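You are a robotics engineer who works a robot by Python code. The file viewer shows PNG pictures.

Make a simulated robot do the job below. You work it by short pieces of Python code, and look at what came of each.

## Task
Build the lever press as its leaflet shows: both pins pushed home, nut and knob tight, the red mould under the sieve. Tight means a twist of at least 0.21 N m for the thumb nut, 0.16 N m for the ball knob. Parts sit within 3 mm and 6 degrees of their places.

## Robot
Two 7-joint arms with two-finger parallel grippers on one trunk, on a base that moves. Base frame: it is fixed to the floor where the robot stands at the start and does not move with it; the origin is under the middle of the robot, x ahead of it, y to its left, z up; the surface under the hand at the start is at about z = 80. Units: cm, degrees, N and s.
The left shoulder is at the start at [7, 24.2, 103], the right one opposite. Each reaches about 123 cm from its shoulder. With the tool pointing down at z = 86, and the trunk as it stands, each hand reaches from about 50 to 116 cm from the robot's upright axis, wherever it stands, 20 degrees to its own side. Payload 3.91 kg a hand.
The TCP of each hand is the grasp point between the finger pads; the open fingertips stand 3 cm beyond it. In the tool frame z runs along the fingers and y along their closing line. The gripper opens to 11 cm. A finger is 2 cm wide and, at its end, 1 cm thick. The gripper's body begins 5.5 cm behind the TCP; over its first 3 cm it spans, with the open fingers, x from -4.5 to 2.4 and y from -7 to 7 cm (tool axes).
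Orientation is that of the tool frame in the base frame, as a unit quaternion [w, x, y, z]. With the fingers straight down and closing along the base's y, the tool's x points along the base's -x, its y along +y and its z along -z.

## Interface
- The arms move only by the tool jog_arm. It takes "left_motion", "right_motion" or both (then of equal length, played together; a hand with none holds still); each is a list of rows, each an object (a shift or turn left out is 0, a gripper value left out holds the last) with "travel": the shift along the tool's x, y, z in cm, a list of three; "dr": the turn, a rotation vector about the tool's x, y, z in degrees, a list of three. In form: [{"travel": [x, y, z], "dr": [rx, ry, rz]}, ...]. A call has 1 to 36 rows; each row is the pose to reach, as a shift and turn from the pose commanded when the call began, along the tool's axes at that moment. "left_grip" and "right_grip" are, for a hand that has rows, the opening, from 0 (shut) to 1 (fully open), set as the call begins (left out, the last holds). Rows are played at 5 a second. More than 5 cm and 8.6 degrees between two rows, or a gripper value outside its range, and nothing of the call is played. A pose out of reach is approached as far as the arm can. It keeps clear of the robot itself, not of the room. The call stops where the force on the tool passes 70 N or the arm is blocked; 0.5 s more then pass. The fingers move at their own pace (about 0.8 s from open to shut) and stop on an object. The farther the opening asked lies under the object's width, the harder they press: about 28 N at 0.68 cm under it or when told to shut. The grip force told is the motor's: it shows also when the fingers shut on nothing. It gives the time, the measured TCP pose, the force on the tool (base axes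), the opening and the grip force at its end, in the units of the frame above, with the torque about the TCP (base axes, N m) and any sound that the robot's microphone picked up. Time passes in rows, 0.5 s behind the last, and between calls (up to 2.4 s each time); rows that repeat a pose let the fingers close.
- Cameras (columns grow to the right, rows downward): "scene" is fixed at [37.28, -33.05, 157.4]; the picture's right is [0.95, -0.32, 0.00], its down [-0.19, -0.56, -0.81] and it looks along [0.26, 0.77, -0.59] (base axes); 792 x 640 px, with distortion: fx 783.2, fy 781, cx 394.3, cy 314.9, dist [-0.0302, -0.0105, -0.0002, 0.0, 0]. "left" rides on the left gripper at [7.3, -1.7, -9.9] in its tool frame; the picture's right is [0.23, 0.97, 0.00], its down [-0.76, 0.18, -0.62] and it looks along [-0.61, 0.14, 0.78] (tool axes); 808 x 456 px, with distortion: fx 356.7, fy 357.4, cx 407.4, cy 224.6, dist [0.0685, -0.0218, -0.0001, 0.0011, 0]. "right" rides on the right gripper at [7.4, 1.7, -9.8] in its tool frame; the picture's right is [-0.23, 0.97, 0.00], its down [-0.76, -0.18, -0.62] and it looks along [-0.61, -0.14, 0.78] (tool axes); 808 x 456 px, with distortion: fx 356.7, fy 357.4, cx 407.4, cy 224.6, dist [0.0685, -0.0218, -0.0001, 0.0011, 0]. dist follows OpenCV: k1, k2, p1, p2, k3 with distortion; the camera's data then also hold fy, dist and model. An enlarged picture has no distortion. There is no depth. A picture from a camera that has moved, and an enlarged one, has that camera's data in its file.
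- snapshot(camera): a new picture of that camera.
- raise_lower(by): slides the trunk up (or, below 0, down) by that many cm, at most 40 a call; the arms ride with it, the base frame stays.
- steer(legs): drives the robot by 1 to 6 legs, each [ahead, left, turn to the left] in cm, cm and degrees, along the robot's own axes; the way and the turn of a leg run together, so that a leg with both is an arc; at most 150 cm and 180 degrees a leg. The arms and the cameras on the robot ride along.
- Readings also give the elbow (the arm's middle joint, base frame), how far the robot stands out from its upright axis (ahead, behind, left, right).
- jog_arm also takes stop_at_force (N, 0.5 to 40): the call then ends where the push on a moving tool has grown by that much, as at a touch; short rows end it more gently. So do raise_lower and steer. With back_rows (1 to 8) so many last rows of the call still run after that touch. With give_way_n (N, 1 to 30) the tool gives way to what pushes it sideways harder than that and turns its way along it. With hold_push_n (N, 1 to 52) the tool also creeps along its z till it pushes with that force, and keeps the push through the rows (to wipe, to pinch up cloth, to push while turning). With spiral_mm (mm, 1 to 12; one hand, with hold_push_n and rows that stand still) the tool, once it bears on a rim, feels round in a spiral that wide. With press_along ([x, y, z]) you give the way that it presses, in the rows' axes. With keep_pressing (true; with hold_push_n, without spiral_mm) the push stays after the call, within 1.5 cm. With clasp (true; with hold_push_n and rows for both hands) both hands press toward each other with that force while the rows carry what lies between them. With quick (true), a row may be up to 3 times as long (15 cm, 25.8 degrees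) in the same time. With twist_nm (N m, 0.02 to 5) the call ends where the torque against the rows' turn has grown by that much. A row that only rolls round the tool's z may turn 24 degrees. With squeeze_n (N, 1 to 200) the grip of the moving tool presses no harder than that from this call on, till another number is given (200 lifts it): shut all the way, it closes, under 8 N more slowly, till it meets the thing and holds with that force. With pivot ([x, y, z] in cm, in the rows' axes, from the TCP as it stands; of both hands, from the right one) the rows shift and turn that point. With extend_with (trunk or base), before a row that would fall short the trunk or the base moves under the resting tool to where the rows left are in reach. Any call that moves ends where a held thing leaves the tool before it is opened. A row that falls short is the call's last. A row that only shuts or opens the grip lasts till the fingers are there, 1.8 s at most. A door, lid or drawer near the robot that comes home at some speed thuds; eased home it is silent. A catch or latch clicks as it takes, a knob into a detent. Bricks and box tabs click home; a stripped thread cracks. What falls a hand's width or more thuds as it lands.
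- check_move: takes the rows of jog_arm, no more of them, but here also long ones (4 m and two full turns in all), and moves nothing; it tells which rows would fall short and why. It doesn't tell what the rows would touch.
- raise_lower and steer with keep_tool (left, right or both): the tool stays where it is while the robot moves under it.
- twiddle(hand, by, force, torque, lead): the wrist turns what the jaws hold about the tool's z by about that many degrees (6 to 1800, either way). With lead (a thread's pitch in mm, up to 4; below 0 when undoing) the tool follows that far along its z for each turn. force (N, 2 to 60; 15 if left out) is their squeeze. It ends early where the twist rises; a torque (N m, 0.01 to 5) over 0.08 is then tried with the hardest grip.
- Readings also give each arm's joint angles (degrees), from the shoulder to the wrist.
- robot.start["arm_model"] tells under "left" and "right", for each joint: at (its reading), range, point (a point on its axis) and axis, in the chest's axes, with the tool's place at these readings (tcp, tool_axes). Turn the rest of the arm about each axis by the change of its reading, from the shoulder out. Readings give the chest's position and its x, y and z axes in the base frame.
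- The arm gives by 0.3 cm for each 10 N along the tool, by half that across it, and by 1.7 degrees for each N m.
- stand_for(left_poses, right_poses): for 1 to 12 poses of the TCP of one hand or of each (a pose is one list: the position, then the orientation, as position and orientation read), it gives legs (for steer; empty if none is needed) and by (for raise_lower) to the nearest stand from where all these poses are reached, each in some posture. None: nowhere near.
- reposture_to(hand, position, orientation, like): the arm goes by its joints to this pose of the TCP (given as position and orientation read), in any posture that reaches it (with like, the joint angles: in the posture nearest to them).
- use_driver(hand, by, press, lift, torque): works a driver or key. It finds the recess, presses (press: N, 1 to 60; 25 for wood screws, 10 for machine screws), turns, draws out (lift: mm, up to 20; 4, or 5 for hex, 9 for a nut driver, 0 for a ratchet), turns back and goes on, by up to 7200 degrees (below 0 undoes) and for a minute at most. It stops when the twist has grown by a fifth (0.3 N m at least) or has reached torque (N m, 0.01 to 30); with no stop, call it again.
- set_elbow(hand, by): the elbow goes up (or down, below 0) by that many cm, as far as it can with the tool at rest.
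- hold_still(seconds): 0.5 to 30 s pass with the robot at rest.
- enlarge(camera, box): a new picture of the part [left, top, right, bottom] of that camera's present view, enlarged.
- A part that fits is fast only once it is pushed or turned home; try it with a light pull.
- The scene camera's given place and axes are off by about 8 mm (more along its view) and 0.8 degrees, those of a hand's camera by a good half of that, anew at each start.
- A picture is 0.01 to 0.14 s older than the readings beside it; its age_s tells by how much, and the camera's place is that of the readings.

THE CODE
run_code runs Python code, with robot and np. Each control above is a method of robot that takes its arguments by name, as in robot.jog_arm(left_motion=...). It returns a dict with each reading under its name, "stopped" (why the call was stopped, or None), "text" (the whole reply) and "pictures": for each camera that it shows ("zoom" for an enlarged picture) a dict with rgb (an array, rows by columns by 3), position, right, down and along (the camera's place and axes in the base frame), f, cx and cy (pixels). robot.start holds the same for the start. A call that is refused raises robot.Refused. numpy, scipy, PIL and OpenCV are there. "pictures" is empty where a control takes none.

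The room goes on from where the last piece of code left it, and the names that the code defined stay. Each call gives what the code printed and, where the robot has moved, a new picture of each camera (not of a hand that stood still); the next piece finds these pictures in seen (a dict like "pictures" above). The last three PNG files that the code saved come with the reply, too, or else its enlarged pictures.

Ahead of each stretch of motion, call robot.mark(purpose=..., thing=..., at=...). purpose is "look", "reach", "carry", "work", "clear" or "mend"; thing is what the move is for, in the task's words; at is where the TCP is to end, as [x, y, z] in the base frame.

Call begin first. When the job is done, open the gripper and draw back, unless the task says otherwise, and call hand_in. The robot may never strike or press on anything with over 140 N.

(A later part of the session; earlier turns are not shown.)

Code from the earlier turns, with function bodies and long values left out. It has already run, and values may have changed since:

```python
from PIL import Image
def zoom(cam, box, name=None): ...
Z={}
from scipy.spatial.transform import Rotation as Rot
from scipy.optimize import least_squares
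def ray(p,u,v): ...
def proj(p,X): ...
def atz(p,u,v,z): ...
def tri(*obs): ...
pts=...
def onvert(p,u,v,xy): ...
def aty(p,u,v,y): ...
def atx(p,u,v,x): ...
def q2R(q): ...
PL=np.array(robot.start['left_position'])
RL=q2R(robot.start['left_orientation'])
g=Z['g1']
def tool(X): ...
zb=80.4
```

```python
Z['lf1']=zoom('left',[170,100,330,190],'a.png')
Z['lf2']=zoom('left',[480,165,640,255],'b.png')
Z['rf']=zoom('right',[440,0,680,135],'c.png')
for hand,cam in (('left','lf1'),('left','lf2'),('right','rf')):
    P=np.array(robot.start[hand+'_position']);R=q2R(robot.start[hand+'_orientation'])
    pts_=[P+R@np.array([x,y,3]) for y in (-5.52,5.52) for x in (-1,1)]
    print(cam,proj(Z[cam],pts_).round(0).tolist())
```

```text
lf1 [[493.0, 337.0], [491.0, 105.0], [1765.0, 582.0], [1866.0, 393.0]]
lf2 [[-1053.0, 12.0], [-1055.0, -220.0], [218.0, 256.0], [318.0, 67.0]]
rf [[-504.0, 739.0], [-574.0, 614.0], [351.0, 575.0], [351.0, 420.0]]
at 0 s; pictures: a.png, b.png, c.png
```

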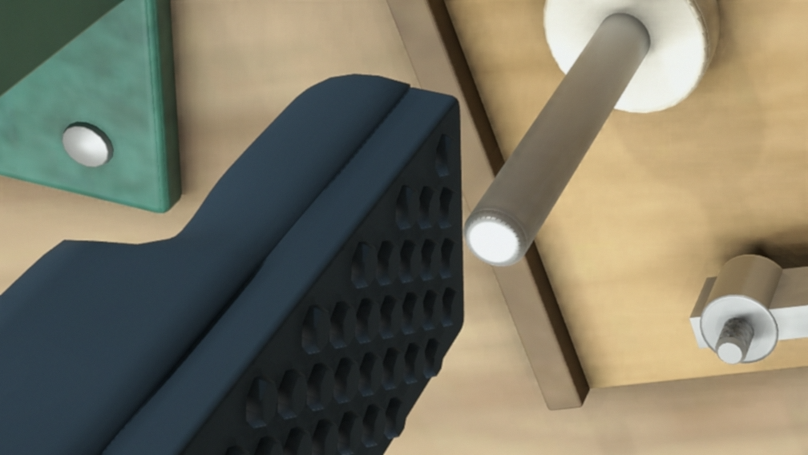

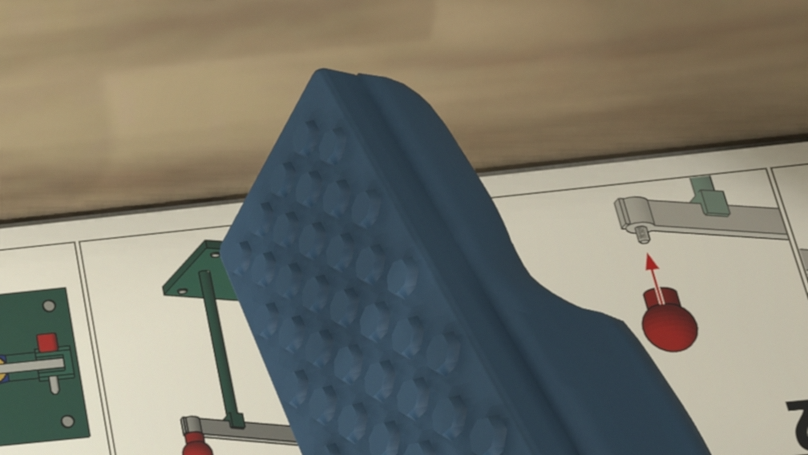

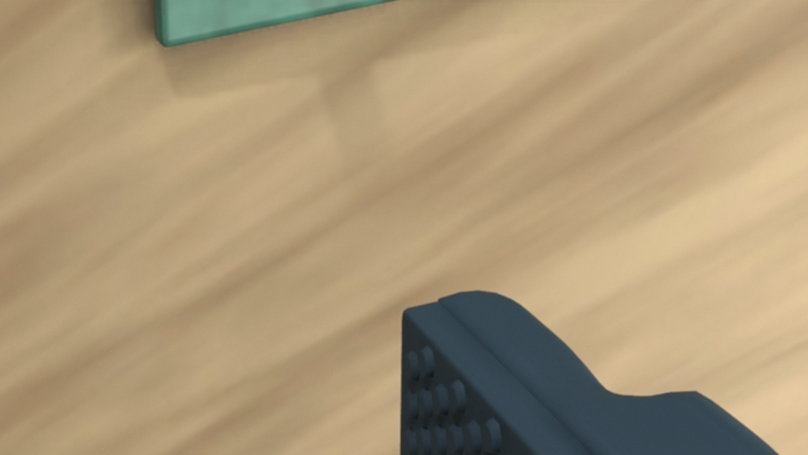

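```python
CAL={c:np.zeros(6) for c in ('scene','left','right')}
def camof(k):
    return Z[k].get('cam') or ('left' if k[0]=='l' else 'right' if k[0]=='r' else 'scene')
def corr(p,d,e=None):
    M=np.stack([p['right'],p['down'],p['along']],1).astype(float)
    U,_,Vt=np.linalg.svd(M);M=U@Vt
    if e is not None: d=d+e
    q=dict(p);q['position']=np.array(p['position'])+M@d[:3]
    M2=M@Rot.from_rotvec(np.radians(d[3:])).as_matrix()
    q['right'],q['down'],q['along']=M2[:,0],M2[:,1],M2[:,2]
    return q
PE={}
def C(k): return corr(Z[k],CAL[camof(k)],PE.get(Z[k].get('stop',0) if camof(k)!='scene' else None))
OBS={k:list(v) for k,v in pts.items()}
OBS['screw2']=[('lf1',88,146)]
OBS['plunger_top'].append(('lf1',492,242))
OBS['ring_top']=[('s6',391,289)]
OBS['scr_a']=[('s7',160,554)];OBS['scr_b']=[('s7',446,482)]
OBS['corner_b']=[('s7',503,527),('rf',166,45)]
OBS['post_foot']=[('s7',297,508)];OBS['post_top']=[('s7',361,121)]
OBS['plunger_foot']=[('s4',362,503),('l1',269,255)]
del OBS['screw2']
PR=np.array(robot.start['right_position']);RR=q2R(robot.start['right_orientation'])
# (picture,u,v,P,R,half opening,sx,sy)
FING=[('lf1',460,97,PL,RL,5.52,1,-1),('lf1',464,327,PL,RL,5.52,-1,-1),('lf2',320,67,PL,RL,5.52,1,1),('lf2',220,247,PL,RL,5.52,-1,1),
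('f1',203,297,PL,RL,5.52,1,1),('f1',309,283,PL,RL,5.52,-1,1),('f2',328,594,PR,RR,5.51,1,1),('f2',473,557,PR,RR,5.51,-1,1),('f3',232,503,PR,RR,5.51,1,-1),('rf',404,312,PR,RR,5.51,1,1)]
Z['r0']=robot.start['pictures']['right'];Z['l0']=robot.start['pictures']['left'];Z['s0']=robot.start['pictures']['scene']
FING+=[('r0',557,145,PR,RR,5.51,-1,1),('r0',263,164,PR,RR,5.51,1,-1),('r0',282,203,PR,RR,5.51,-1,-1)]
VERT=[('peg','ring_top'),('post_foot','post_top'),('plunger_top','plunger_foot'),('saucer_hole','saucer_rim')]
LEVEL=[('screw','scr_a',0),('screw','scr_b',0),('screw','post_foot',0.2),('lever_hole','lever_slot',0)]
PT={}
FP=np.array([1.0,0.05,3.0])
def BA(verbose=True,use_pe=True):
    global FP
    names=list(OBS)
    stops=sorted({Z[k].get('stop',0) for v in OBS.values() for k,_,_ in v if camof(k)!='scene'}) if use_pe else []
    for n in names:
        if n not in PT:
            o=[(C(a),u,v) for a,u,v in OBS[n]]
            PT[n]=tri(*o)[0] if len({(camof(a),Z[a].get('stop',0) if camof(a)!='scene' else 0) for a,_,_ in OBS[n]})>1 else atz(*o[0],85 if 'top' in n else 81)
    x0=np.concatenate([CAL['scene'],CAL['left'],CAL['right'],FP]+[PE.get(s,np.zeros(6)) for s in stops]+[PT[n] for n in names])
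    ns=len(stops)
    def unpack(x):
        cal={'scene':x[:6],'left':x[6:12],'right':x[12:18]}
        pe={s:x[21+6*i:27+6*i] for i,s in enumerate(stops)}
        P={n:x[21+6*ns+3*i:24+6*ns+3*i] for i,n in enumerate(names)}
        return cal,x[18:21],pe,P
    def res(x,det=False):
        cal,fp,pe,P=unpack(x);r=[];cache={};D=[]
        def cc(k,pe_on=True):
            if (k,pe_on) not in cache: cache[k,pe_on]=corr(Z[k],cal[camof(k)],pe.get(Z[k].get('stop',0)) if camof(k)!='scene' and pe_on else None)
            return cache[k,pe_on]
        for n in names:
            for k,u,v in OBS[n]:
                e=(proj(cc(k),P[n])[0]-[u,v]);s=1.5 if 'dist' not in Z[k] else 1.0
                r+=list(e/s);D.append((n,k,e))
        for k,u,v,Pp,Rr,h,sx,sy in FING:
            X=Pp+Rr@np.array([sx*fp[0],sy*(h+fp[1]),fp[2]])
            e=proj(cc(k,False),X)[0]-[u,v];s=4 if 'dist' not in Z[k] else 1.5
            r+=list(e/s);D.append(('fing',k,e))
        for a,b in VERT:
            if a in P and b in P: r+=list((P[a]-P[b])[:2]/0.04)
        for a,b,dz in LEVEL:
            if a in P and b in P: r.append((P[a][2]-P[b][2]-dz)/0.05)
        r+=list(cal['scene']/[.6,.6,1.0,.6,.6,.6])+list(cal['left']/[.4,.4,.5,.4,.4,.4])+list(cal['right']/[.4,.4,.5,.4,.4,.4])
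        r+=list((fp-[1,0.05,3])/[.05,.08,.08])
        for s in stops: r+=list(pe[s]/[.02,.02,.02,.07,.07,.07])
        return D if det else np.array(r)
    s=least_squares(res,x0,loss='soft_l1',f_scale=2.0)
    cal,FP,pe,P=unpack(s.x);CAL.update(cal);PT.update(P);PE.update(pe)
    if verbose:
        print('cost',s.cost,'FP',FP);[print(c,CAL[c]) for c in CAL]
        for n in names: print(n,PT[n])
        print([(n,k,e.round(1).tolist()) for n,k,e in res(s.x,True) if np.abs(e).max()>(5 if n=='fing' else 2.5)])
BA()
```

```text
cost 15.884481701345358 FP [0.97 0.06 3.  ]
scene [ 0.33  0.03 -1.95  0.69 -0.44  0.01]
left [ 0.1  -0.    0.16 -0.13 -0.03  0.13]
right [-0.08  0.69  1.   -0.38 -0.27  0.47]
saucer_hole [68.19 60.69 81.74]
saucer_rim [68.17 60.7  82.27]
plunger_top [69.65 49.91 93.26]
barrel_top [64.08 69.05 88.88]
sieve_rim [58.75 76.12 83.46]
blue_small [61.4  56.1  81.87]
peg [69.73 24.95 81.74]
screw [64.59 36.94 81.38]
lever_hole [65.46 81.82 82.87]
lever_slot [69.45 70.68 82.87]
col_hole [ 69.22  36.01 104.32]
ring_top [69.75 24.94 91.24]
scr_a [63.19 10.61 81.38]
scr_b [74.77  9.96 81.38]
corner_b [76.66  8.51 79.66]
post_foot [68.95 10.87 81.18]
post_top [ 68.94  10.88 102.05]
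plunger_foot [69.64 49.9  82.67]
[]
at 0 s; pictures: none, as the robot has not moved
```

```python
def dia(k,X,w):
    p=C(k);return w*np.dot(X-p['position'],p['along'])/p['f']
def show(n,k,u,v,z,w=None):
    X=atz(C(k),u,v,z);print(n,X,'' if w is None else 'dia %.2f'%dia(k,X,w));return X
def vz(n,k,u,v,xy,w=None):
    X,e=onvert(C(k),u,v,xy[:2]);print(n,X,'err %.2f'%e,'' if w is None else 'dia %.2f'%dia(k,X,w));return X
vz('saucer rim','s4',170,277,PT['saucer_rim'],210);vz('saucer bot','s4',170,318,PT['saucer_rim'],208);vz('saucer hole','s4',172,293,PT['saucer_rim'],70)
vz('barrel top','s2',442,176,PT['barrel_top'],169);vz('barrel bot','s2',451,414,PT['barrel_top'],163)
vz('sieve top','s2',201,240,PT['sieve_rim'],210);vz('sieve flange bot','s2',202,268,PT['sieve_rim'],208);vz('sieve bot','s2',205,312,PT['sieve_rim'],184)
vz('plunger head top','s4',362,507,PT['plunger_top'],157);vz('plunger bot','s4',361,552,PT['plunger_top'],155);vz('plunger rod','s4',371,160,PT['plunger_top'],51)
vz('ring','s6',391,289,PT['peg'],252);vz('ring in','s6',391,289,PT['peg'],184);vz('ring bot','s6',389,322,PT['peg'],250);vz('peg','s6',366,521,PT['peg'],53)
zt=81.0
m=show('mould bot','s1',554,363,zt,150);vz('mould rim','s1',547,290,m,217)
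k=show('knob bot','s1',360,269,zt,82);vz('knob c','s1',349,189,k,129)
n_=show('nut bot','s1',157,316,zt,106);vz('nut top','s1',153,288,n_,106)
for u,v in [(272,592),(361,599),(385,545)]: show('clevis base','s1',u,v,zt)
for u,v in [(141,395),(194,446),(280,404),(289,543),(349,600),(438,553)]: show('blocks','s3',u,v,zt)
for u,v in [(305,164),(520,141),(568,105),(581,168),(296,107),(233,127),(203,177),(243,217),(314,224)]: show('blue','s3',u,v,81.87)
# stud
d=(PT['col_hole']-PT['post_top'])
print('frame axis', np.degrees(np.arctan2(*(PT['peg']-PT['post_foot'])[:2][::-1])))
```

```text
saucer rim [68.17 60.7  82.28] err 0.00 dia 5.57
saucer bot [68.16 60.7  80.9 ] err 0.01 dia 5.56
saucer hole [68.22 60.68 81.74] err 0.05 dia 1.86
barrel top [64.08 69.05 88.88] err 0.00 dia 4.54
barrel bot [64.05 69.06 80.98] err 0.03 dia 4.53
sieve top [58.79 76.12 83.47] err 0.04 dia 5.96
sieve flange bot [58.76 76.12 82.51] err 0.01 dia 5.93
sieve bot [58.74 76.13 80.98] err 0.01 dia 5.28
plunger head top [69.63 49.92 82.51] err 0.03 dia 3.90
plunger bot [69.63 49.92 81.05] err 0.03 dia 3.88
plunger rod [69.65 49.91 93.14] err 0.00 dia 1.20
ring [69.78 24.93 91.24] err 0.05 dia 7.27
ring in [69.78 24.93 91.24] err 0.05 dia 5.31
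ring bot [69.81 24.91 89.9 ] err 0.09 dia 7.27
peg [69.74 24.95 81.3 ] err 0.01 dia 1.62
mould bot [51.17 71.41 81.  ] dia 4.13
mould rim [51.21 71.41 83.47] err 0.04 dia 5.91
knob bot [46.85 77.62 81.  ] dia 2.32
knob c [46.86 77.61 83.74] err 0.01 dia 3.61
nut bot [41.09 77.17 81.  ] dia 2.96
nut top [41.12 77.17 81.96] err 0.02 dia 2.95
clevis base [42.28 63.91 81.  ] 
clevis base [44.42 62.89 81.  ] 
clevis base [45.39 64.91 81.  ] 
blocks [50.27 50.79 81.  ] 
blocks [51.08 48.63 81.  ] 
blocks [53.38 49.4  81.  ] 
blocks [52.42 44.71 81.  ] 
blocks [53.27 42.46 81.  ] 
blocks [55.61 43.28 81.  ] 
blue [55.97 56.97 81.87] 
blue [61.39 56.1  81.87] 
blue [62.98 57.11 81.87] 
blue [62.55 54.57 81.87] 
blue [56.32 59.28 81.87] 
blue [54.59 59.01 81.87] 
blue [53.4  57.3  81.87] 
blue [53.99 55.45 81.87] 
blue [55.6  54.62 81.87] 
frame axis 86.82746796993848
at 0 s; pictures: none, as the robot has not moved
```

```python
ST=dict(robot.start)
def R2q(R):
    x,y,z,w=Rot.from_matrix(R).as_quat();return [float(w),float(x),float(y),float(z)]
def Rz(a): return Rot.from_euler('z',a,degrees=True).as_matrix()
def Ry(a): return Rot.from_euler('y',a,degrees=True).as_matrix()
def Rx(a): return Rot.from_euler('x',a,degrees=True).as_matrix()
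def ori(psi,th=0):
    # psi: heading of the camera side (tool +x); th: tilt, fingers toward the camera side (camera goes up)
    return Rz(psi)@np.diag([1.,-1,-1])@Ry(th)
AM=robot.start['arm_model']
def fk(hand,q,st=None,links=False):
    st=st or ST;m=AM[hand];T=np.eye(4);L=[]
    for i in range(7):
        a=np.array(m['axis'][i]);a/=np.linalg.norm(a);p=np.array(m['point'][i])
        L.append((T@np.r_[p,1])[:3])
        R=Rot.from_rotvec(a*np.radians(q[i]-m['at'][i])).as_matrix()
        A=np.eye(4);A[:3,:3]=R;A[:3,3]=p-R@p;T=T@A
    Cx=np.array(st['chest axes']).T;c=np.array(st['chest position'])
    P=c+Cx@(T@np.r_[m['tcp'],1])[:3];R=Cx@T[:3,:3]@np.array(m['tool_axes']).T
    if links: return P,R,[c+Cx@l for l in L]
    return P,R
print(fk('left',ST['left_joint angles'],links=True))
def ik(hand,P,R,q0,w=0.003):
    rg=np.array(AM[hand]['range']);q0=np.clip(np.array(q0,float),rg[:,0]+1.1,rg[:,1]-1.1)
    def f(q):
        p,r=fk(hand,q);return np.r_[p-P,np.degrees(Rot.from_matrix(r@R.T).as_rotvec())*0.5,w*(q-q0)]
    s=least_squares(f,q0,bounds=(rg[:,0]+1,rg[:,1]-1));return s.x,np.linalg.norm(s.fun[:6])
CMD={'left':(PL.copy(),ori(180)),'right':(PR.copy(),ori(180))}
def rows_for(hand,poses,base=None):
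    P0,R0=base or CMD[hand]
    return [{'travel':(R0.T@(np.array(P)-P0)).round(4).tolist(),'dr':np.degrees(Rot.from_matrix(R0.T@R).as_rotvec()).round(4).tolist()} for P,R in poses]
print(ori(180).round(2),ori(0,50).round(2))
rng=np.random.default_rng(0)
for name,P,R in [('pick',np.array([66.5,60.7,83.9]),ori(0,50)),('place',np.array([68,25,84.2]),ori(-3,50)),('sieve',np.array([69.7,25,94.5]),ori(-93,0)),('pin',np.array([64,36,104.3]),ori(-3,90)),('pinB',np.array([64,36,104.3]),ori(177,-90))]:
    print(name)
    for t in range(8):
        rg=np.array(AM['left']['range']);q,e=ik('left',P,R,rng.uniform(rg[:,0],rg[:,1]))
        if e<0.2: print('  ',q.round(0),fk('left',q,links=True)[2][3].round(0))
r=robot.check_move(left_motion=rows_for('left',[(np.array([60,60,105]),ori(270,20)),(np.array([62,60.7,95]),ori(0,50))]));print(r['text'])
r=robot.check_move(left_motion=rows_for('left',[(np.array([60,60,105]),ori(90,20)),(np.array([62,60.7,95]),ori(0,50))]));print(r['text'])
```

```text
(array([ 57.33,  60.49, 116.1 ]), array([[-1.  ,  0.  ,  0.01],
       [ 0.  ,  1.  ,  0.  ],
       [-0.01,  0.  , -1.  ]]), [array([  6.96,  15.58, 102.93]), array([  6.96,  24.25, 102.93]), array([  6.69,  39.04, 109.58]), array([  9.64,  73.21, 126.04]), array([ 25.41,  71.29, 130.1 ]), array([ 57.18,  60.43, 135.11]), array([ 57.23,  60.44, 129.6 ])])
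[[-1.  0.  0.]
 [ 0.  1.  0.]
 [ 0.  0. -1.]] [[ 0.64  0.    0.77]
 [ 0.   -1.    0.  ]
 [ 0.77  0.   -0.64]]
pick
   [ -47.   82.   43.  120. -124.   45.   36.] [ 5. 78. 97.]
   [   1.   48.   23.  120. -131.   77.    9.] [11. 65. 68.]
   [  -5.   56.   21.  120. -128.   70.   15.] [ 8. 70. 74.]
place
   [  62.   63.  -68.  135. -147.   76.   69.] [32. 71. 91.]
   [ -44.  138.   25.  135. -153.   50.  117.] [ 38.  59. 130.]
sieve
   [ 138.   41. -141.  113.  118.  -66.  137.] [ 37.  58. 132.]
   [ 77.  50. -61. 113. -91. 111. -33.] [43. 64. 96.]
   [-62. 128.  67. 113. 105. -83. 144.] [ 40.  65. 119.]
pin
   [ 26.   3.  19. 143.  21. -82. 171.] [34. 29. 56.]
   [ 145.  -22.  146.  143.  161.   89. -142.] [ 39.   6. 143.]
   [-14. 122.   4. 143. -12. -58. -52.] [ 18.  70. 130.]
   [  24.   12.   15.  143. -158.   78.    1.] [31. 37. 56.]
   [-65.  96.  66. 143.   1. -56. -88.] [ 16.  78. 105.]
   [  18.   53.   -1.  143. -163.   62.   45.] [20. 68. 73.]
   [ 26.   3.  19. 143.  21. -82. 171.] [34. 29. 56.]
pinB
   [-15. 146.  -7. 143. 161.  65. -24.] [ 22.  55. 145.]
   [ 73.  84. -70. 143.   3. -56.  86.] [ 16.  78. 102.]
   [  18.   54.   -1.  143. -163.   62. -135.] [20. 68. 74.]
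every row is in reach
every row is in reach
at 0 s; pictures: scene
```

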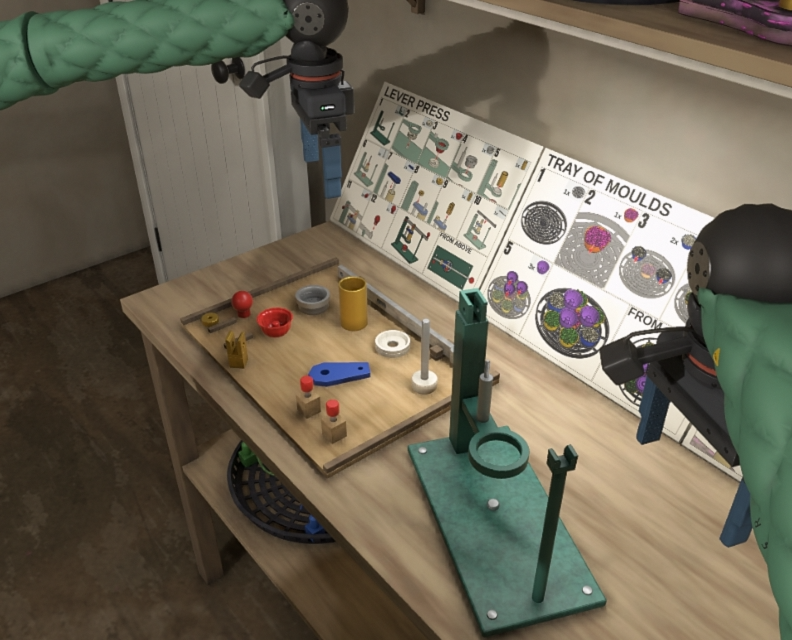

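```python
from scipy.interpolate import CubicSpline, PchipInterpolator
def plan(keys,vmax=3.6,wmax=7.5,ease=True,nmin=2):
    # keys: list of [x,y,z,psi,theta]; smooth path through them, rows spaced under the limits
    K=np.array(keys,float)
    seg=[max(np.linalg.norm(K[i+1,:3]-K[i,:3])/vmax,np.linalg.norm(K[i+1,3:]-K[i,3:])/wmax,1e-3) for i in range(len(K)-1)]
    t=np.r_[0,np.cumsum(seg)];f=PchipInterpolator(t,K,axis=0)
    tt=np.linspace(0,t[-1],600);V=f(tt)
    Rs=Rot.from_matrix([ori(v[3],v[4]) for v in V])
    ds=np.maximum(np.linalg.norm(np.diff(V[:,:3],axis=0),axis=1)/vmax,np.degrees((Rs[1:]*Rs[:-1].inv()).magnitude())/wmax)+1e-9
    s=np.r_[0,np.cumsum(ds)]
    n=max(nmin,int(np.ceil(s[-1]+(1.0 if ease else 0))))
    w=np.ones(n)
    if ease and n>=3: w[0]=0.6;w[-1]=0.4
    w=np.cumsum(w)/w.sum()*s[-1]
    V=f(np.interp(w,s,tt))
    return [(v[:3],ori(v[3],v[4])) for v in V]
def sim(hand,poses,q=None,every=4):
    q=np.array(ST[hand+'_joint angles'] if q is None else q,float)
    for i,(P,R) in enumerate(poses):
        q,e=ik(hand,P,R,q)
        if i%every==0 or i==len(poses)-1: print(i,P.round(0),q.round(0),'elbow',fk(hand,q,links=True)[2][3].round(0),'err %.1f'%e)
    return q
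def tcp_for(c,zlow,psi,th,fwd=0.15):
    # TCP so that the pads' lowest corner is at height zlow, fwd beyond the axis of a part at c
    R=ori(psi,th);h=Rz(psi)@[1,0,0]
    return np.r_[c[:2],zlow]+h*fwd-R@np.array([-1,0,3.])
G=tcp_for(PT['saucer_rim'],81.2,20,55);print(G)
p=plan([[*PL,180,0],[60,59,105,100,20],[*(G+[-3,-1,9]),20,55],[*G,20,55]]);print(len(p))
q=sim('left',p)
Gp=tcp_for(PT['peg'],82.5,-3,55)
p2=plan([[*G,20,55],[*(G+[-2,-1,10]),18,55],[58,42,96,5,55],[60,26,88,-3,55],[*Gp,-3,55]]);q=sim('left',p2,q)
print(robot.check_move(left_motion=rows_for('left',(p+p2)[1::2]))['text'])
```

```text
[66.54 60.11 83.74]
27
0 [ 58.  61. 115.] [ -0. 114.  15. 103. 117. -98.  14.] elbow [ 11.  73. 126.] err 0.0
4 [ 59.  60. 111.] [  -6.  114.   18.  105.  114. -100.  -13.] elbow [ 13.  73. 126.] err 0.0
8 [ 60.  59. 107.] [ -11.  115.   19.  109.  107. -100.  -38.] elbow [ 15.  73. 126.] err 0.0
12 [ 60.  59. 104.] [-12. 114.  17. 115.  93. -96. -60.] elbow [ 15.  73. 125.] err 0.0
16 [ 61.  59. 101.] [ -7. 110.  12. 122.  75. -88. -80.] elbow [ 13.  75. 122.] err 0.0
20 [62. 59. 98.] [ 12. 104. -10. 129.  55. -72. -98.] elbow [  8.  77. 116.] err 0.0
24 [65. 60. 88.] [ 16. 100. -27. 127.  35. -52. -99.] elbow [  8.  78. 112.] err 0.0
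26 [67. 60. 84.] [  14.   95.  -28.  125.   30.  -52. -100.] elbow [  9.  78. 107.] err 0.0
0 [66. 60. 86.] [  15.   97.  -27.  125.   33.  -52. -101.] elbow [  9.  78. 108.] err 0.0
4 [62. 54. 95.] [  21.  107.  -25.  134.   43.  -50. -102.] elbow [  5.  76. 117.] err 0.0
8 [58. 41. 96.] [  1. 109.  -2. 143.  44. -52. -97.] elbow [ 11.  75. 120.] err 1.2
12 [59. 28. 90.] [-26. 146.   8. 143.  17. -44. -46.] elbow [ 30.  54. 142.] err 3.1
16 [68. 25. 85.] [-40. 146.  17. 136.  16. -50. -47.] elbow [ 39.  54. 135.] err 0.0
left hand would fall short: row 18, 19, 20, 21 (row 18: joint 4 at its end (1 is at the shoulder); short by 1.3 cm and 1.0 degrees; another posture of the arm reaches the last pose; with extend_with the robot looks for a place from which the rows are in reach)
at 0 s; pictures: scene
```

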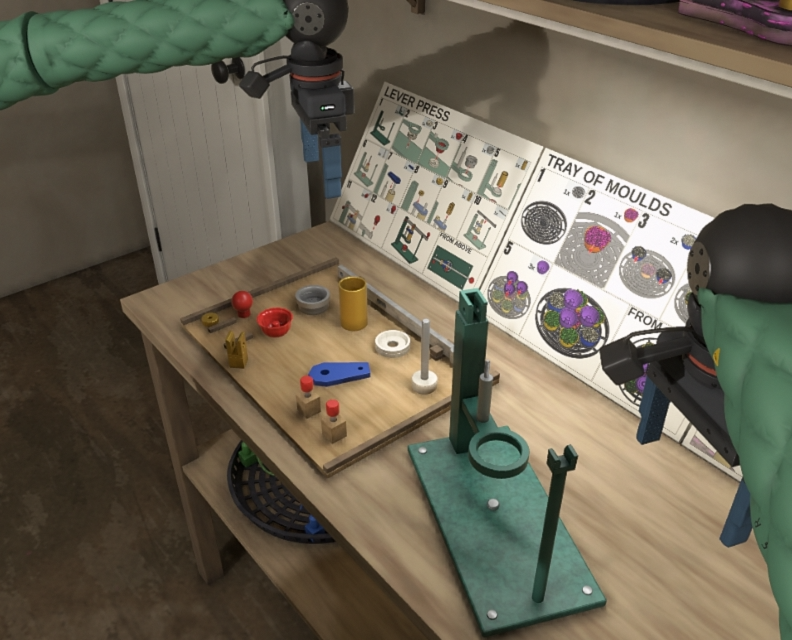

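```python
keyp=[(G,ori(20,55)),([57,38,92],ori(0,55)),([57,26,86],ori(-3,55)),(Gp,ori(-3,55)),([49,71,85],ori(0,55)),([58,26,104],ori(-3,90)),([68.7,6,112],ori(87,0)),([41,77,84],ori(100,0)),([69.7,25,115],ori(87,0))]
r=robot.stand_for(left_poses=[[*map(float,P),*R2q(R)] for P,R in keyp]);print(r['text'])
s0=C('s0')
for u,v in [(122,299),(330,222),(440,630),(335,222),(740,478)]: print('table',atz(s0,u,v,79.9))
```

```text
legs: [[-7.5, -7.5, 0.0]]
by: 0.0
table [26.92 91.06 79.9 ]
table [ 69.62 106.81  79.9 ]
table [57.39 11.47 79.9 ]
table [ 70.61 106.47  79.9 ]
table [103.73  19.55  79.9 ]
at 0 s; pictures: scene
```

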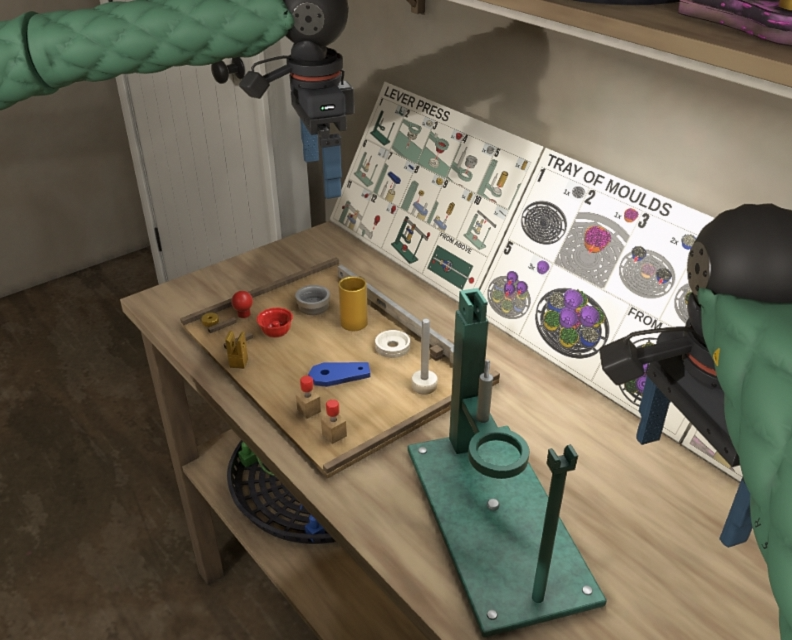

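```python
def upd(r):
    ST.update({k:v for k,v in r.items() if k not in('pictures',)});return r
def pose(hand): return np.array(ST[hand+'_position']),q2R(ST[hand+'_orientation'])
def brief(hand='left'):
    P,R=pose(hand);Pc,Rc=CMD[hand]
    print('t',ST['time_s'],'stopped',ST.get('stopped'),'| P',P,'dP',P-Pc,'dR',np.degrees(Rot.from_matrix(R@Rc.T).as_rotvec()),'| F',ST[hand+'_ft_force'],'M',ST[hand+'_moment'],'open',ST[hand+'_opening'],ST[hand+'_finger_force'],'| q',ST[hand+'_joint angles'],'elbow',ST[hand+'_elbow'])
robot.mark(purpose='reach',thing='white saucer (stand from which the place under the ring is reached)',at=[float(x) for x in PL])
r=upd(robot.steer(legs=[[-15,0,0]],keep_tool='both'));print(r['text'])
brief('left');brief('right')
```

```text
time_s: 3.6
left_position: [58.34, 61.02, 115.23]
left_orientation: [-0.001, 0.0, 1.0, -0.002]
left_ft_force: [-0.6, -0.1, 0.2]
left_moment: [0.01, -0.01, 0.0]
left_opening: 11.04
left_finger_force: 0.0
left_joint angles: [-21.4, 126.8, 23.7, 86.1, 123.8, -89.8, 10.6]
left_elbow: [7.27, 66.75, 133.07]
right_position: [75.0, 0.84, 111.01]
right_orientation: [-0.001, 0.0, 1.0, 0.0]
right_ft_force: [-1.0, 0.6, -0.3]
right_moment: [0.02, 0.0, -0.01]
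right_opening: 11.02
right_finger_force: 0.1
right_joint angles: [97.6, 15.2, -69.9, 69.2, -91.2, 113.0, -125.0]
right_elbow: [44.54, -35.03, 111.29]
trunk travel left (down, up): [-47.5, 46.5]
robot x, y, heading: [-15.19, -0.03, 0.0]
stands out: [96.5, 27.0, 76.3, 44.4]
chest position: [-14.07, 0.4, 102.93]
chest axes: [[1.0, -0.0001, -0.0094], [0.0, 1.0, -0.0036], [0.0094, 0.0036, 0.9999]]
t 3.6 stopped None | P [ 58.34  61.02 115.23] dP [ 0.02  0.06 -0.16] dR [-0.23  0.11  0.  ] | F [-0.6, -0.1, 0.2] M [0.01, -0.01, 0.0] open 11.04 0.0 | q [-21.4, 126.8, 23.7, 86.1, 123.8, -89.8, 10.6] elbow [7.27, 66.75, 133.07]
t 3.6 stopped None | P [ 75.     0.84 111.01] dP [ 0.    0.02 -0.04] dR [0.   0.11 0.  ] | F [-1.0, 0.6, -0.3] M [0.02, 0.0, -0.01] open 11.02 0.1 | q [97.6, 15.2, -69.9, 69.2, -91.2, 113.0, -125.0] elbow [44.54, -35.03, 111.29]
at 4 s; pictures: scene
```

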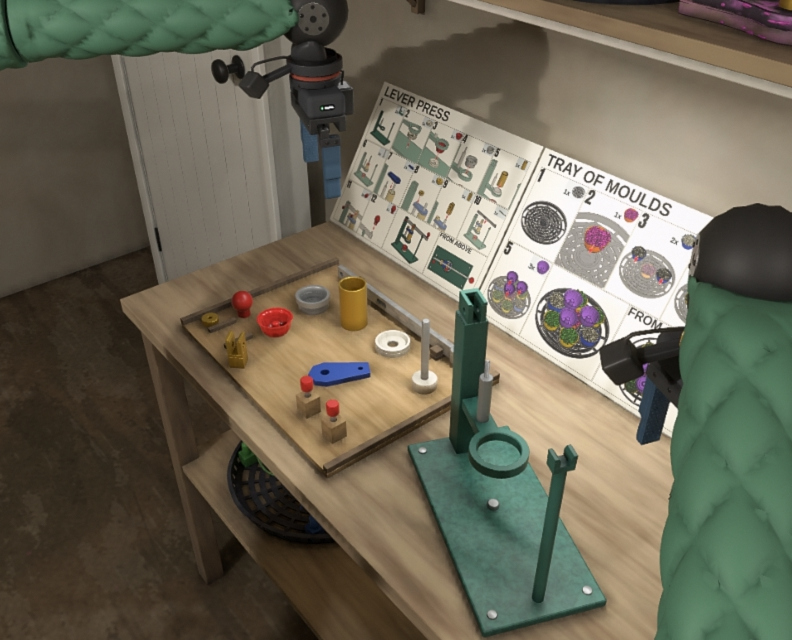

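```python
CMD['left']=(pose('left')[0],ori(180));CMD['right']=(pose('right')[0],ori(180))
KEY={'left':[*CMD['left'][0],180,0],'right':[*CMD['right'][0],180,0]}
NSTOP=[0]
def run(hand,poses,grip=None,quiet=False,**kw):
    out=None
    for i in range(0,len(poses),36):
        ps=poses[i:i+36]
        a={hand+'_motion':rows_for(hand,ps)}
        if grip is not None and i==0: a[hand+'_grip']=float(grip)
        out=upd(robot.jog_arm(**a,**kw));NSTOP[0]+=1
        CMD[hand]=(np.array(ps[-1][0],float),ps[-1][1])
        if not quiet or out['stopped']: brief(hand)
        ex=[l for l in out['text'].split('\n') if not l.startswith(('left_','right_','time_s','trunk travel','robot x','stands out','chest '))]
        if ex: print('  >',ex)
        if out['stopped'] or 'hold_push_n' in kw:
            CMD[hand]=(pose(hand)[0],ps[-1][1] if np.degrees(Rot.from_matrix(pose(hand)[1]@ps[-1][1].T).magnitude())<1.5 else pose(hand)[1])
            if out['stopped']: break
    return out
def go(hand,keys,grip=None,vmax=3.6,wmax=7.5,hold=0,nmin=2,**kw):
    k0=[*CMD[hand][0],*KEY[hand][3:]]
    ps=plan([k0]+[list(k) for k in keys],vmax,wmax,nmin=nmin);ps+= [ps[-1]]*hold
    r=run(hand,ps,grip,**kw);KEY[hand]=list(keys[-1]);return r
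def chk(hand,keys):
    k0=[*CMD[hand][0],*KEY[hand][3:]]
    ps=plan([k0]+[list(k) for k in keys],8,16)[-36:]
    print(robot.check_move(**{hand+'_motion':rows_for(hand,ps)})['text'])
def mark(p,t,at): robot.mark(purpose=p,thing=t,at=[round(float(x),1) for x in at[:3]])
def zz(key,cam,box,name=None):
    p=zoom(cam,[int(round(b)) for b in box],name);p=dict(p);p['cam']=cam;p['stop']=NSTOP[0];Z[key]=p;return p
def snap(key,cam):
    p=dict(robot.snapshot(camera=cam)['pictures'][cam]);p['cam']=cam;p['stop']=NSTOP[0];Z[key]=p;return p
def look(key,cam,X,half,name=None):
    snap('_tmp',cam);u,v=proj(C('_tmp'),X)[0];H,W=Z['_tmp']['rgb'].shape[:2]
    hw=half;hh=half*H/W
    u=np.clip(u,hw,W-hw);v=np.clip(v,hh,H-hh)
    return zz(key,cam,[max(0,u-hw),max(0,v-hh),min(W,u+hw),min(H,v+hh)],name)
keys=[[60,59.5,105,100,18],[*(G+[-2.5,-0.9,7.5]),20,55]]
chk('left',keys+[[*G,20,55],[*(G+[-2,-1,8]),18,55],[57,42,93,5,55],[59,27,86,-3,55],[*Gp,-3,55]])
mark('reach','white saucer',G)
go('left',keys,grip=0.66);
```

```text
left hand would fall short: row 18, 19, 20 (row 18: joint 1, 7 at its end (1 is at the shoulder); short by 1.6 cm and 61.0 degrees; another posture of the arm reaches the last pose; with extend_with the robot looks for a place from which the rows are in reach)
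t 8.8 stopped None | P [63.97 58.84 91.27] dP [-0.07 -0.37  0.03] dR [ 0.12  0.12 -0.31] | F [-0.1, 1.0, -0.4] M [-0.03, 0.04, 0.02] open 7.3 0.1 | q [-31.8, 111.0, 19.9, 113.4, 41.3, -47.2, -95.7] elbow [5.8, 74.26, 118.69]
  > ["left joints allow a turn about the tool's z of: [130.0, -280.0]"]
at 9 s; pictures: scene, left
```

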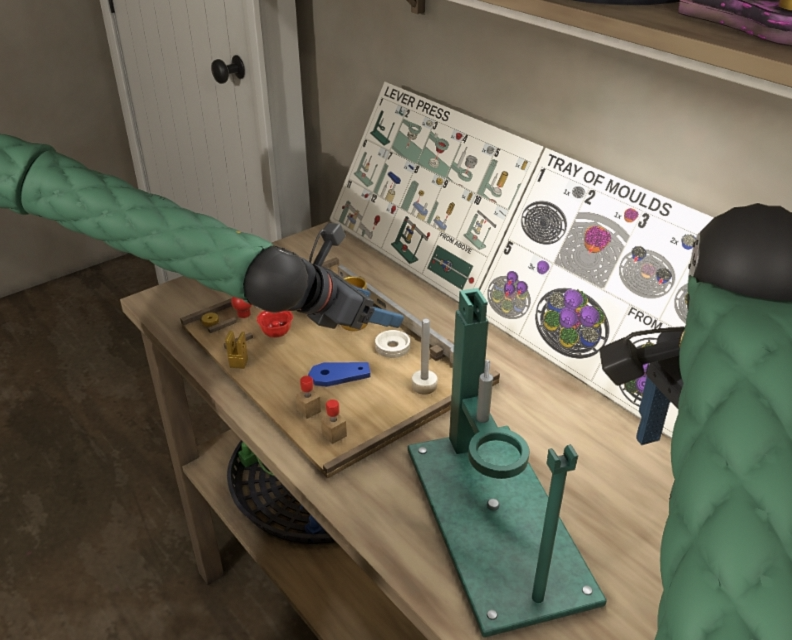

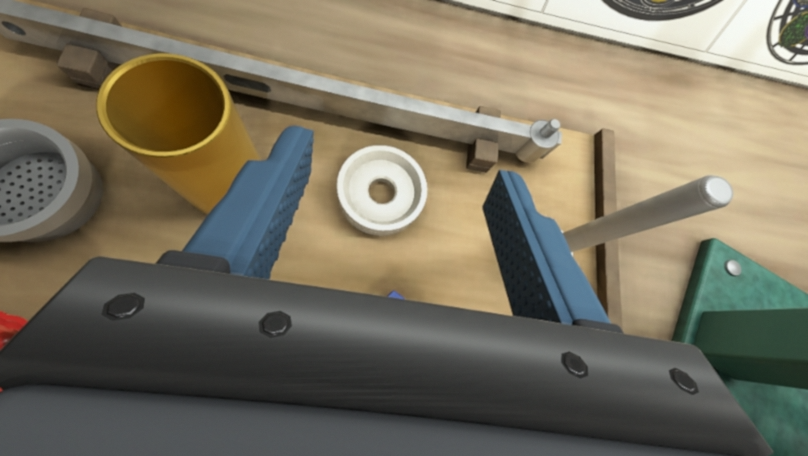

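```python
from PIL import ImageDraw
def over(key,name,pts3=(),circles=(),labels=True):
    im=Image.fromarray(Z[key]['rgb']).convert('RGB');d=ImageDraw.Draw(im);p=C(key)
    for X in pts3:
        n=None
        if isinstance(X,str): n=X;X=PT[X]
        u,v=proj(p,X)[0];d.line([u-4,v,u+4,v],fill=(255,0,255));d.line([u,v-4,u,v+4],fill=(255,0,255))
        if n: print(key,n,round(u,1),round(v,1))
    for c,r,*ax in circles:
        for uv in proj(p,circ(c,r,ax[0] if ax else (0,0,1),48)): d.ellipse([uv[0]-.8,uv[1]-.8,uv[0]+.8,uv[1]+.8],fill=(0,255,255))
    im.save(name)
def circ(c,r,ax=(0,0,1),n=72):
    ax=np.array(ax,float);ax/=np.linalg.norm(ax);a=np.cross(ax,[1,0,0] if abs(ax[0])<.9 else [0,1,0]);a/=np.linalg.norm(a);b=np.cross(ax,a)
    t=np.linspace(0,2*np.pi,n,endpoint=False)[:,None];return np.array(c)+r*(np.cos(t)*a+np.sin(t)*b)
zz('A1','left',[280,100,580,270]);over('A1','a.png',['saucer_rim','saucer_hole'],[(PT['saucer_rim'],2.78)])
zz('A2','left',[0,10,320,250]);over('A2','b.png',['barrel_top','sieve_rim','lever_hole','lever_slot'],[(PT['barrel_top'],2.27),(PT['sieve_rim'],2.98)])
zz('A3','left',[500,110,790,290]);over('A3','c.png',['plunger_top'])
```

```text
A1 saucer_rim 280.7 233.5
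A1 saucer_hole 278.6 241.1
A2 barrel_top 328.7 178.8
A2 sieve_rim 33.0 316.5
A2 lever_hole 56.5 43.4
A2 lever_slot 480.9 138.3
A3 plunger_top 594.2 204.2
at 9 s; pictures: a.png, b.png, c.png
```

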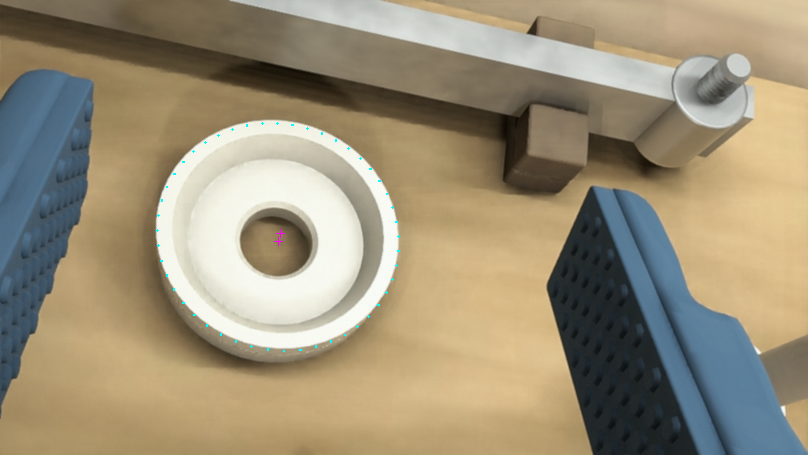

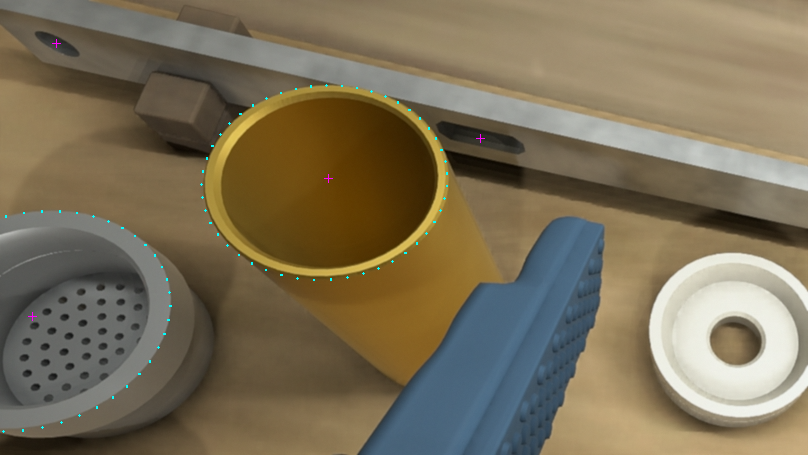

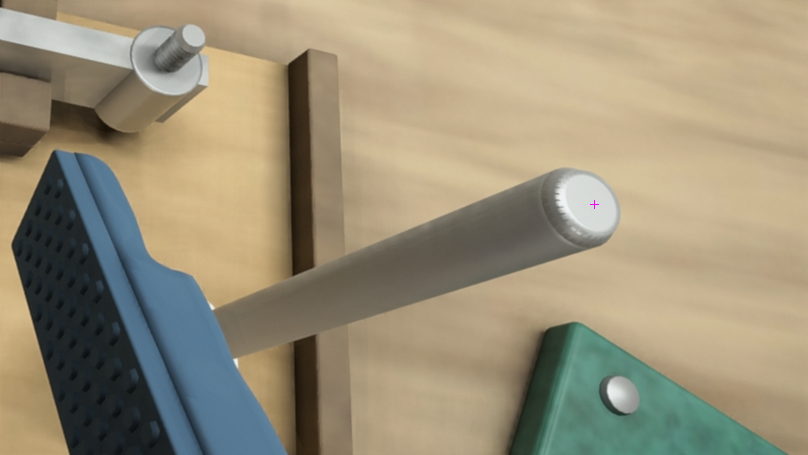

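```python
OBS['saucer_rim'].append(('A1',277.5,233));OBS['saucer_hole'].append(('A1',277.5,240))
OBS['barrel_top'].append(('A2',329,177.5));OBS['lever_hole'].append(('A2',57,44));OBS['lever_slot'].append(('A2',481,137.5))
OBS['plunger_top'].append(('A3',589,204.5))
OBS['lever_stud']=[('A1',738,67),('A3',193,36),('lf1',730,353)]
OBS['lever_boss']=[('A1',709,93),('lf1',739,329)]
OBS['scr_c']=[('A3',622,394),('lf1',88,146)]
VERT.append(('lever_stud','lever_boss'));LEVEL.append(('screw','scr_c',0))
BA()
def sync(hand):
    P,R=pose(hand);CMD[hand]=(P,R)
sync('left')
G=tcp_for(PT['saucer_rim'],81.25,20,55)
go('left',[[*(G+[-0.5,-0.2,2.5]),20,55],[*G,20,55]],vmax=2.0)
look('t','left',PT['saucer_rim'],170);over('t','a.png',['saucer_rim'],[(PT['saucer_rim'],2.78)])
look('t2','scene',PT['saucer_rim'],70,'b.png')
```

```text
cost 17.582213814127698 FP [0.97 0.07 3.01]
scene [ 0.25 -0.01 -2.    0.65 -0.39  0.02]
left [ 0.08 -0.02  0.14 -0.19  0.03  0.15]
right [-0.08  0.67  0.99 -0.43 -0.29  0.46]
saucer_hole [68.22 60.74 81.66]
saucer_rim [68.2  60.76 82.17]
plunger_top [69.67 49.93 93.22]
barrel_top [64.13 69.12 88.8 ]
sieve_rim [58.78 76.21 83.36]
blue_small [61.42 56.14 81.81]
peg [69.75 24.98 81.67]
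screw [64.61 36.97 81.31]
lever_hole [65.5  81.91 82.77]
lever_slot [69.5  70.75 82.77]
col_hole [ 69.22  36.02 104.3 ]
ring_top [69.77 24.96 91.18]
scr_a [63.2  10.62 81.31]
scr_b [74.79  9.96 81.31]
corner_b [76.69  8.52 79.57]
post_foot [68.96 10.88 81.11]
post_top [ 68.95  10.89 102.02]
plunger_foot [69.66 49.92 82.61]
lever_stud [76.38 53.3  84.92]
lever_boss [76.38 53.3  83.68]
scr_c [76.24 36.39 81.31]
[]
t 11.1 stopped None | P [66.32 60.24 84.08] dP [-0.25  0.07  0.29] dR [-0.31  0.15  0.24] | F [-1.2, 1.7, -0.4] M [0.01, -0.04, -0.02] open 7.3 0.1 | q [-43.4, 112.4, 23.7, 108.9, 33.7, -43.4, -88.1] elbow [9.51, 73.76, 116.68]
  > ["left joints allow a turn about the tool's z of: [140.0, -270.0]"]
t saucer_rim 404.2 226.2
at 11 s; pictures: scene, left, a.png, b.png
```

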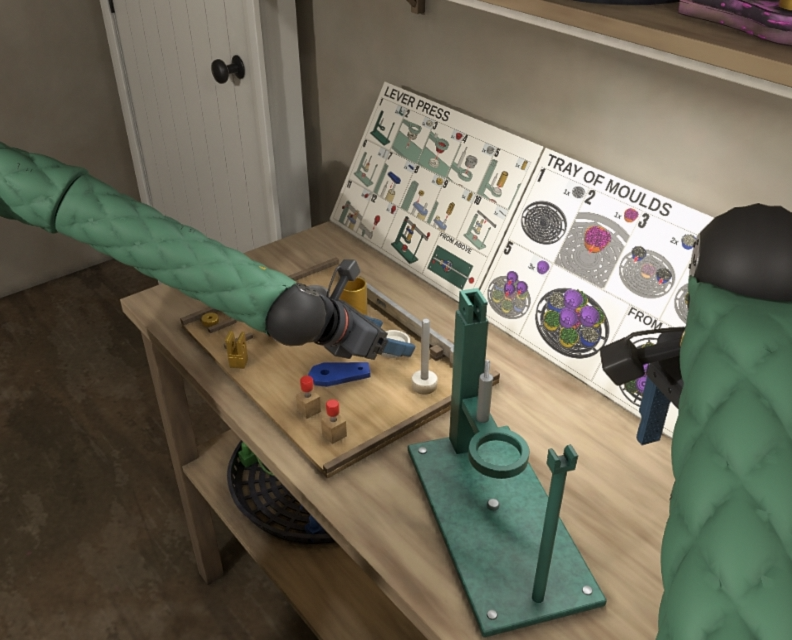

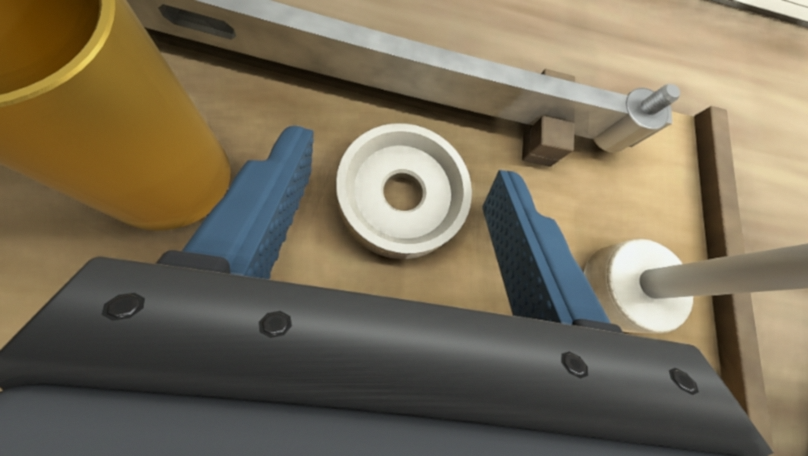

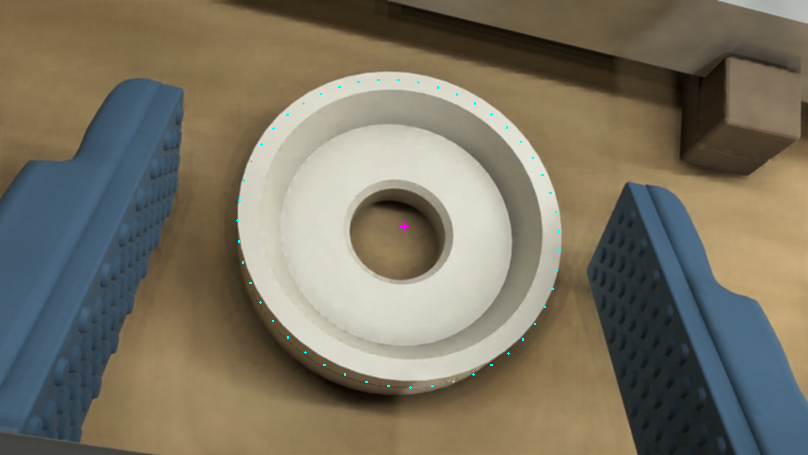

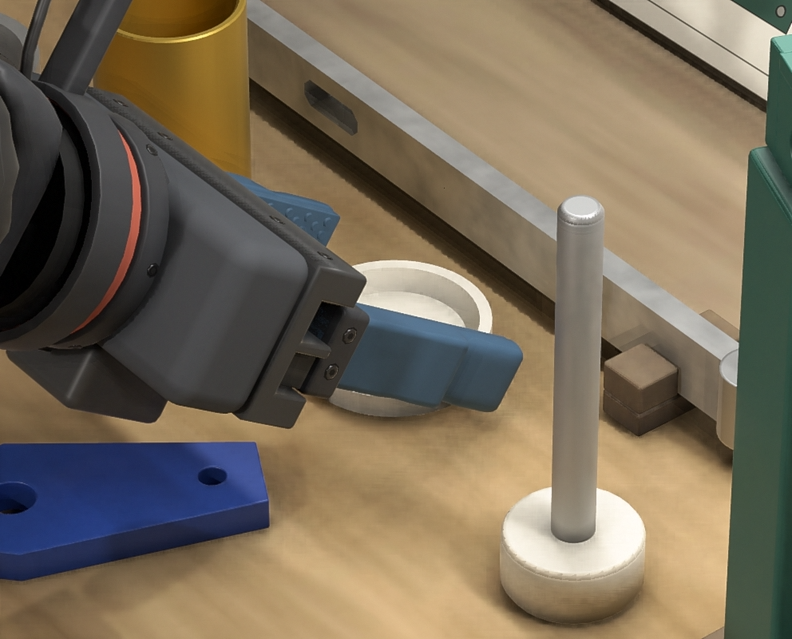

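```python
def camT(p):
    M=np.stack([p['right'],p['down'],p['along']],1).astype(float);U,_,Vt=np.linalg.svd(M);return np.array(p['position'],float),U@Vt
TC={}
for h,(P_,R_) in (('left',(PL,RL)),('right',(PR,RR))):
    c,M=camT(robot.start['pictures'][h]);TC[h]=(R_.T@(c-P_),R_.T@M);print(h,TC[h])
def pose_from(p,hand):
    c,M=camT(p);R=M@TC[hand][1].T;return c-R@TC[hand][0],R
r=robot.snapshot(camera='left');print(r.keys(),r['text'])
print(pose_from(r['pictures']['left'],'left'),pose('left'),pose_from(Z['t'],'left'),pose_from(Z['A1'],'left'),pose_from(seen['left'],'left'),sep='\n')
```

```text
left (array([ 7.38, -1.7 , -9.94]), array([[ 0.22, -0.76, -0.61],
       [ 0.97,  0.17,  0.14],
       [-0.  , -0.62,  0.78]]))
right (array([ 7.52,  1.95, -9.78]), array([[-0.23, -0.76, -0.61],
       [ 0.97, -0.18, -0.14],
       [ 0.  , -0.62,  0.78]]))
dict_keys(['stopped', 'text', 'taken', 'pictures']) taken
(array([66.47, 60.3 , 83.99]), array([[ 0.54,  0.35,  0.77],
       [ 0.21, -0.94,  0.28],
       [ 0.82,  0.01, -0.58]]))
(array([66.32, 60.24, 84.08]), array([[ 0.54,  0.35,  0.77],
       [ 0.2 , -0.94,  0.28],
       [ 0.82,  0.  , -0.58]]))
(array([66.47, 60.3 , 83.99]), array([[ 0.54,  0.35,  0.77],
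       [ 0.21, -0.94,  0.28],
       [ 0.82,  0.01, -0.58]]))
(array([64.  , 58.85, 91.26]), array([[ 0.54,  0.34,  0.77],
       [ 0.2 , -0.94,  0.28],
       [ 0.82, -0.  , -0.58]]))
(array([66.47, 60.3 , 83.99]), array([[ 0.54,  0.35,  0.77],
       [ 0.21, -0.94,  0.28],
       [ 0.82,  0.01, -0.58]]))
at 11 s; pictures: none, as the robot has not moved
```

```python
def nudge(hand,d,grip=None,hold=0,n=1,dR=None,**kw):
    P,R=CMD[hand];d=np.array(d,float)
    rv=np.zeros(3) if dR is None else np.radians(dR)
    ps=[(P+d*(i+1)/n,Rot.from_rotvec(rv*(i+1)/n).as_matrix()@R) for i in range(n)];ps+=[ps[-1]]*hold
    return run(hand,ps,grip,**kw)
nudge('left',[0.2,0.0,-0.3],grip=0.0,hold=4,squeeze_n=20)
zz('B0','left',[250,90,560,265],'a.png')
```

```text
t 12.2 stopped None | P [66.66 60.19 83.71] dP [-0.11  0.02  0.22] dR [0.02 0.05 0.41] | F [-1.1, 0.9, 2.9] M [0.04, 0.0, 0.03] open 5.55 19.2 | q [-44.1, 112.9, 23.9, 108.5, 33.2, -43.4, -87.4] elbow [9.81, 73.34, 116.83]
  > ["left joints allow a turn about the tool's z of: [140.0, -270.0]"]
at 12 s; pictures: scene, left, a.png
```

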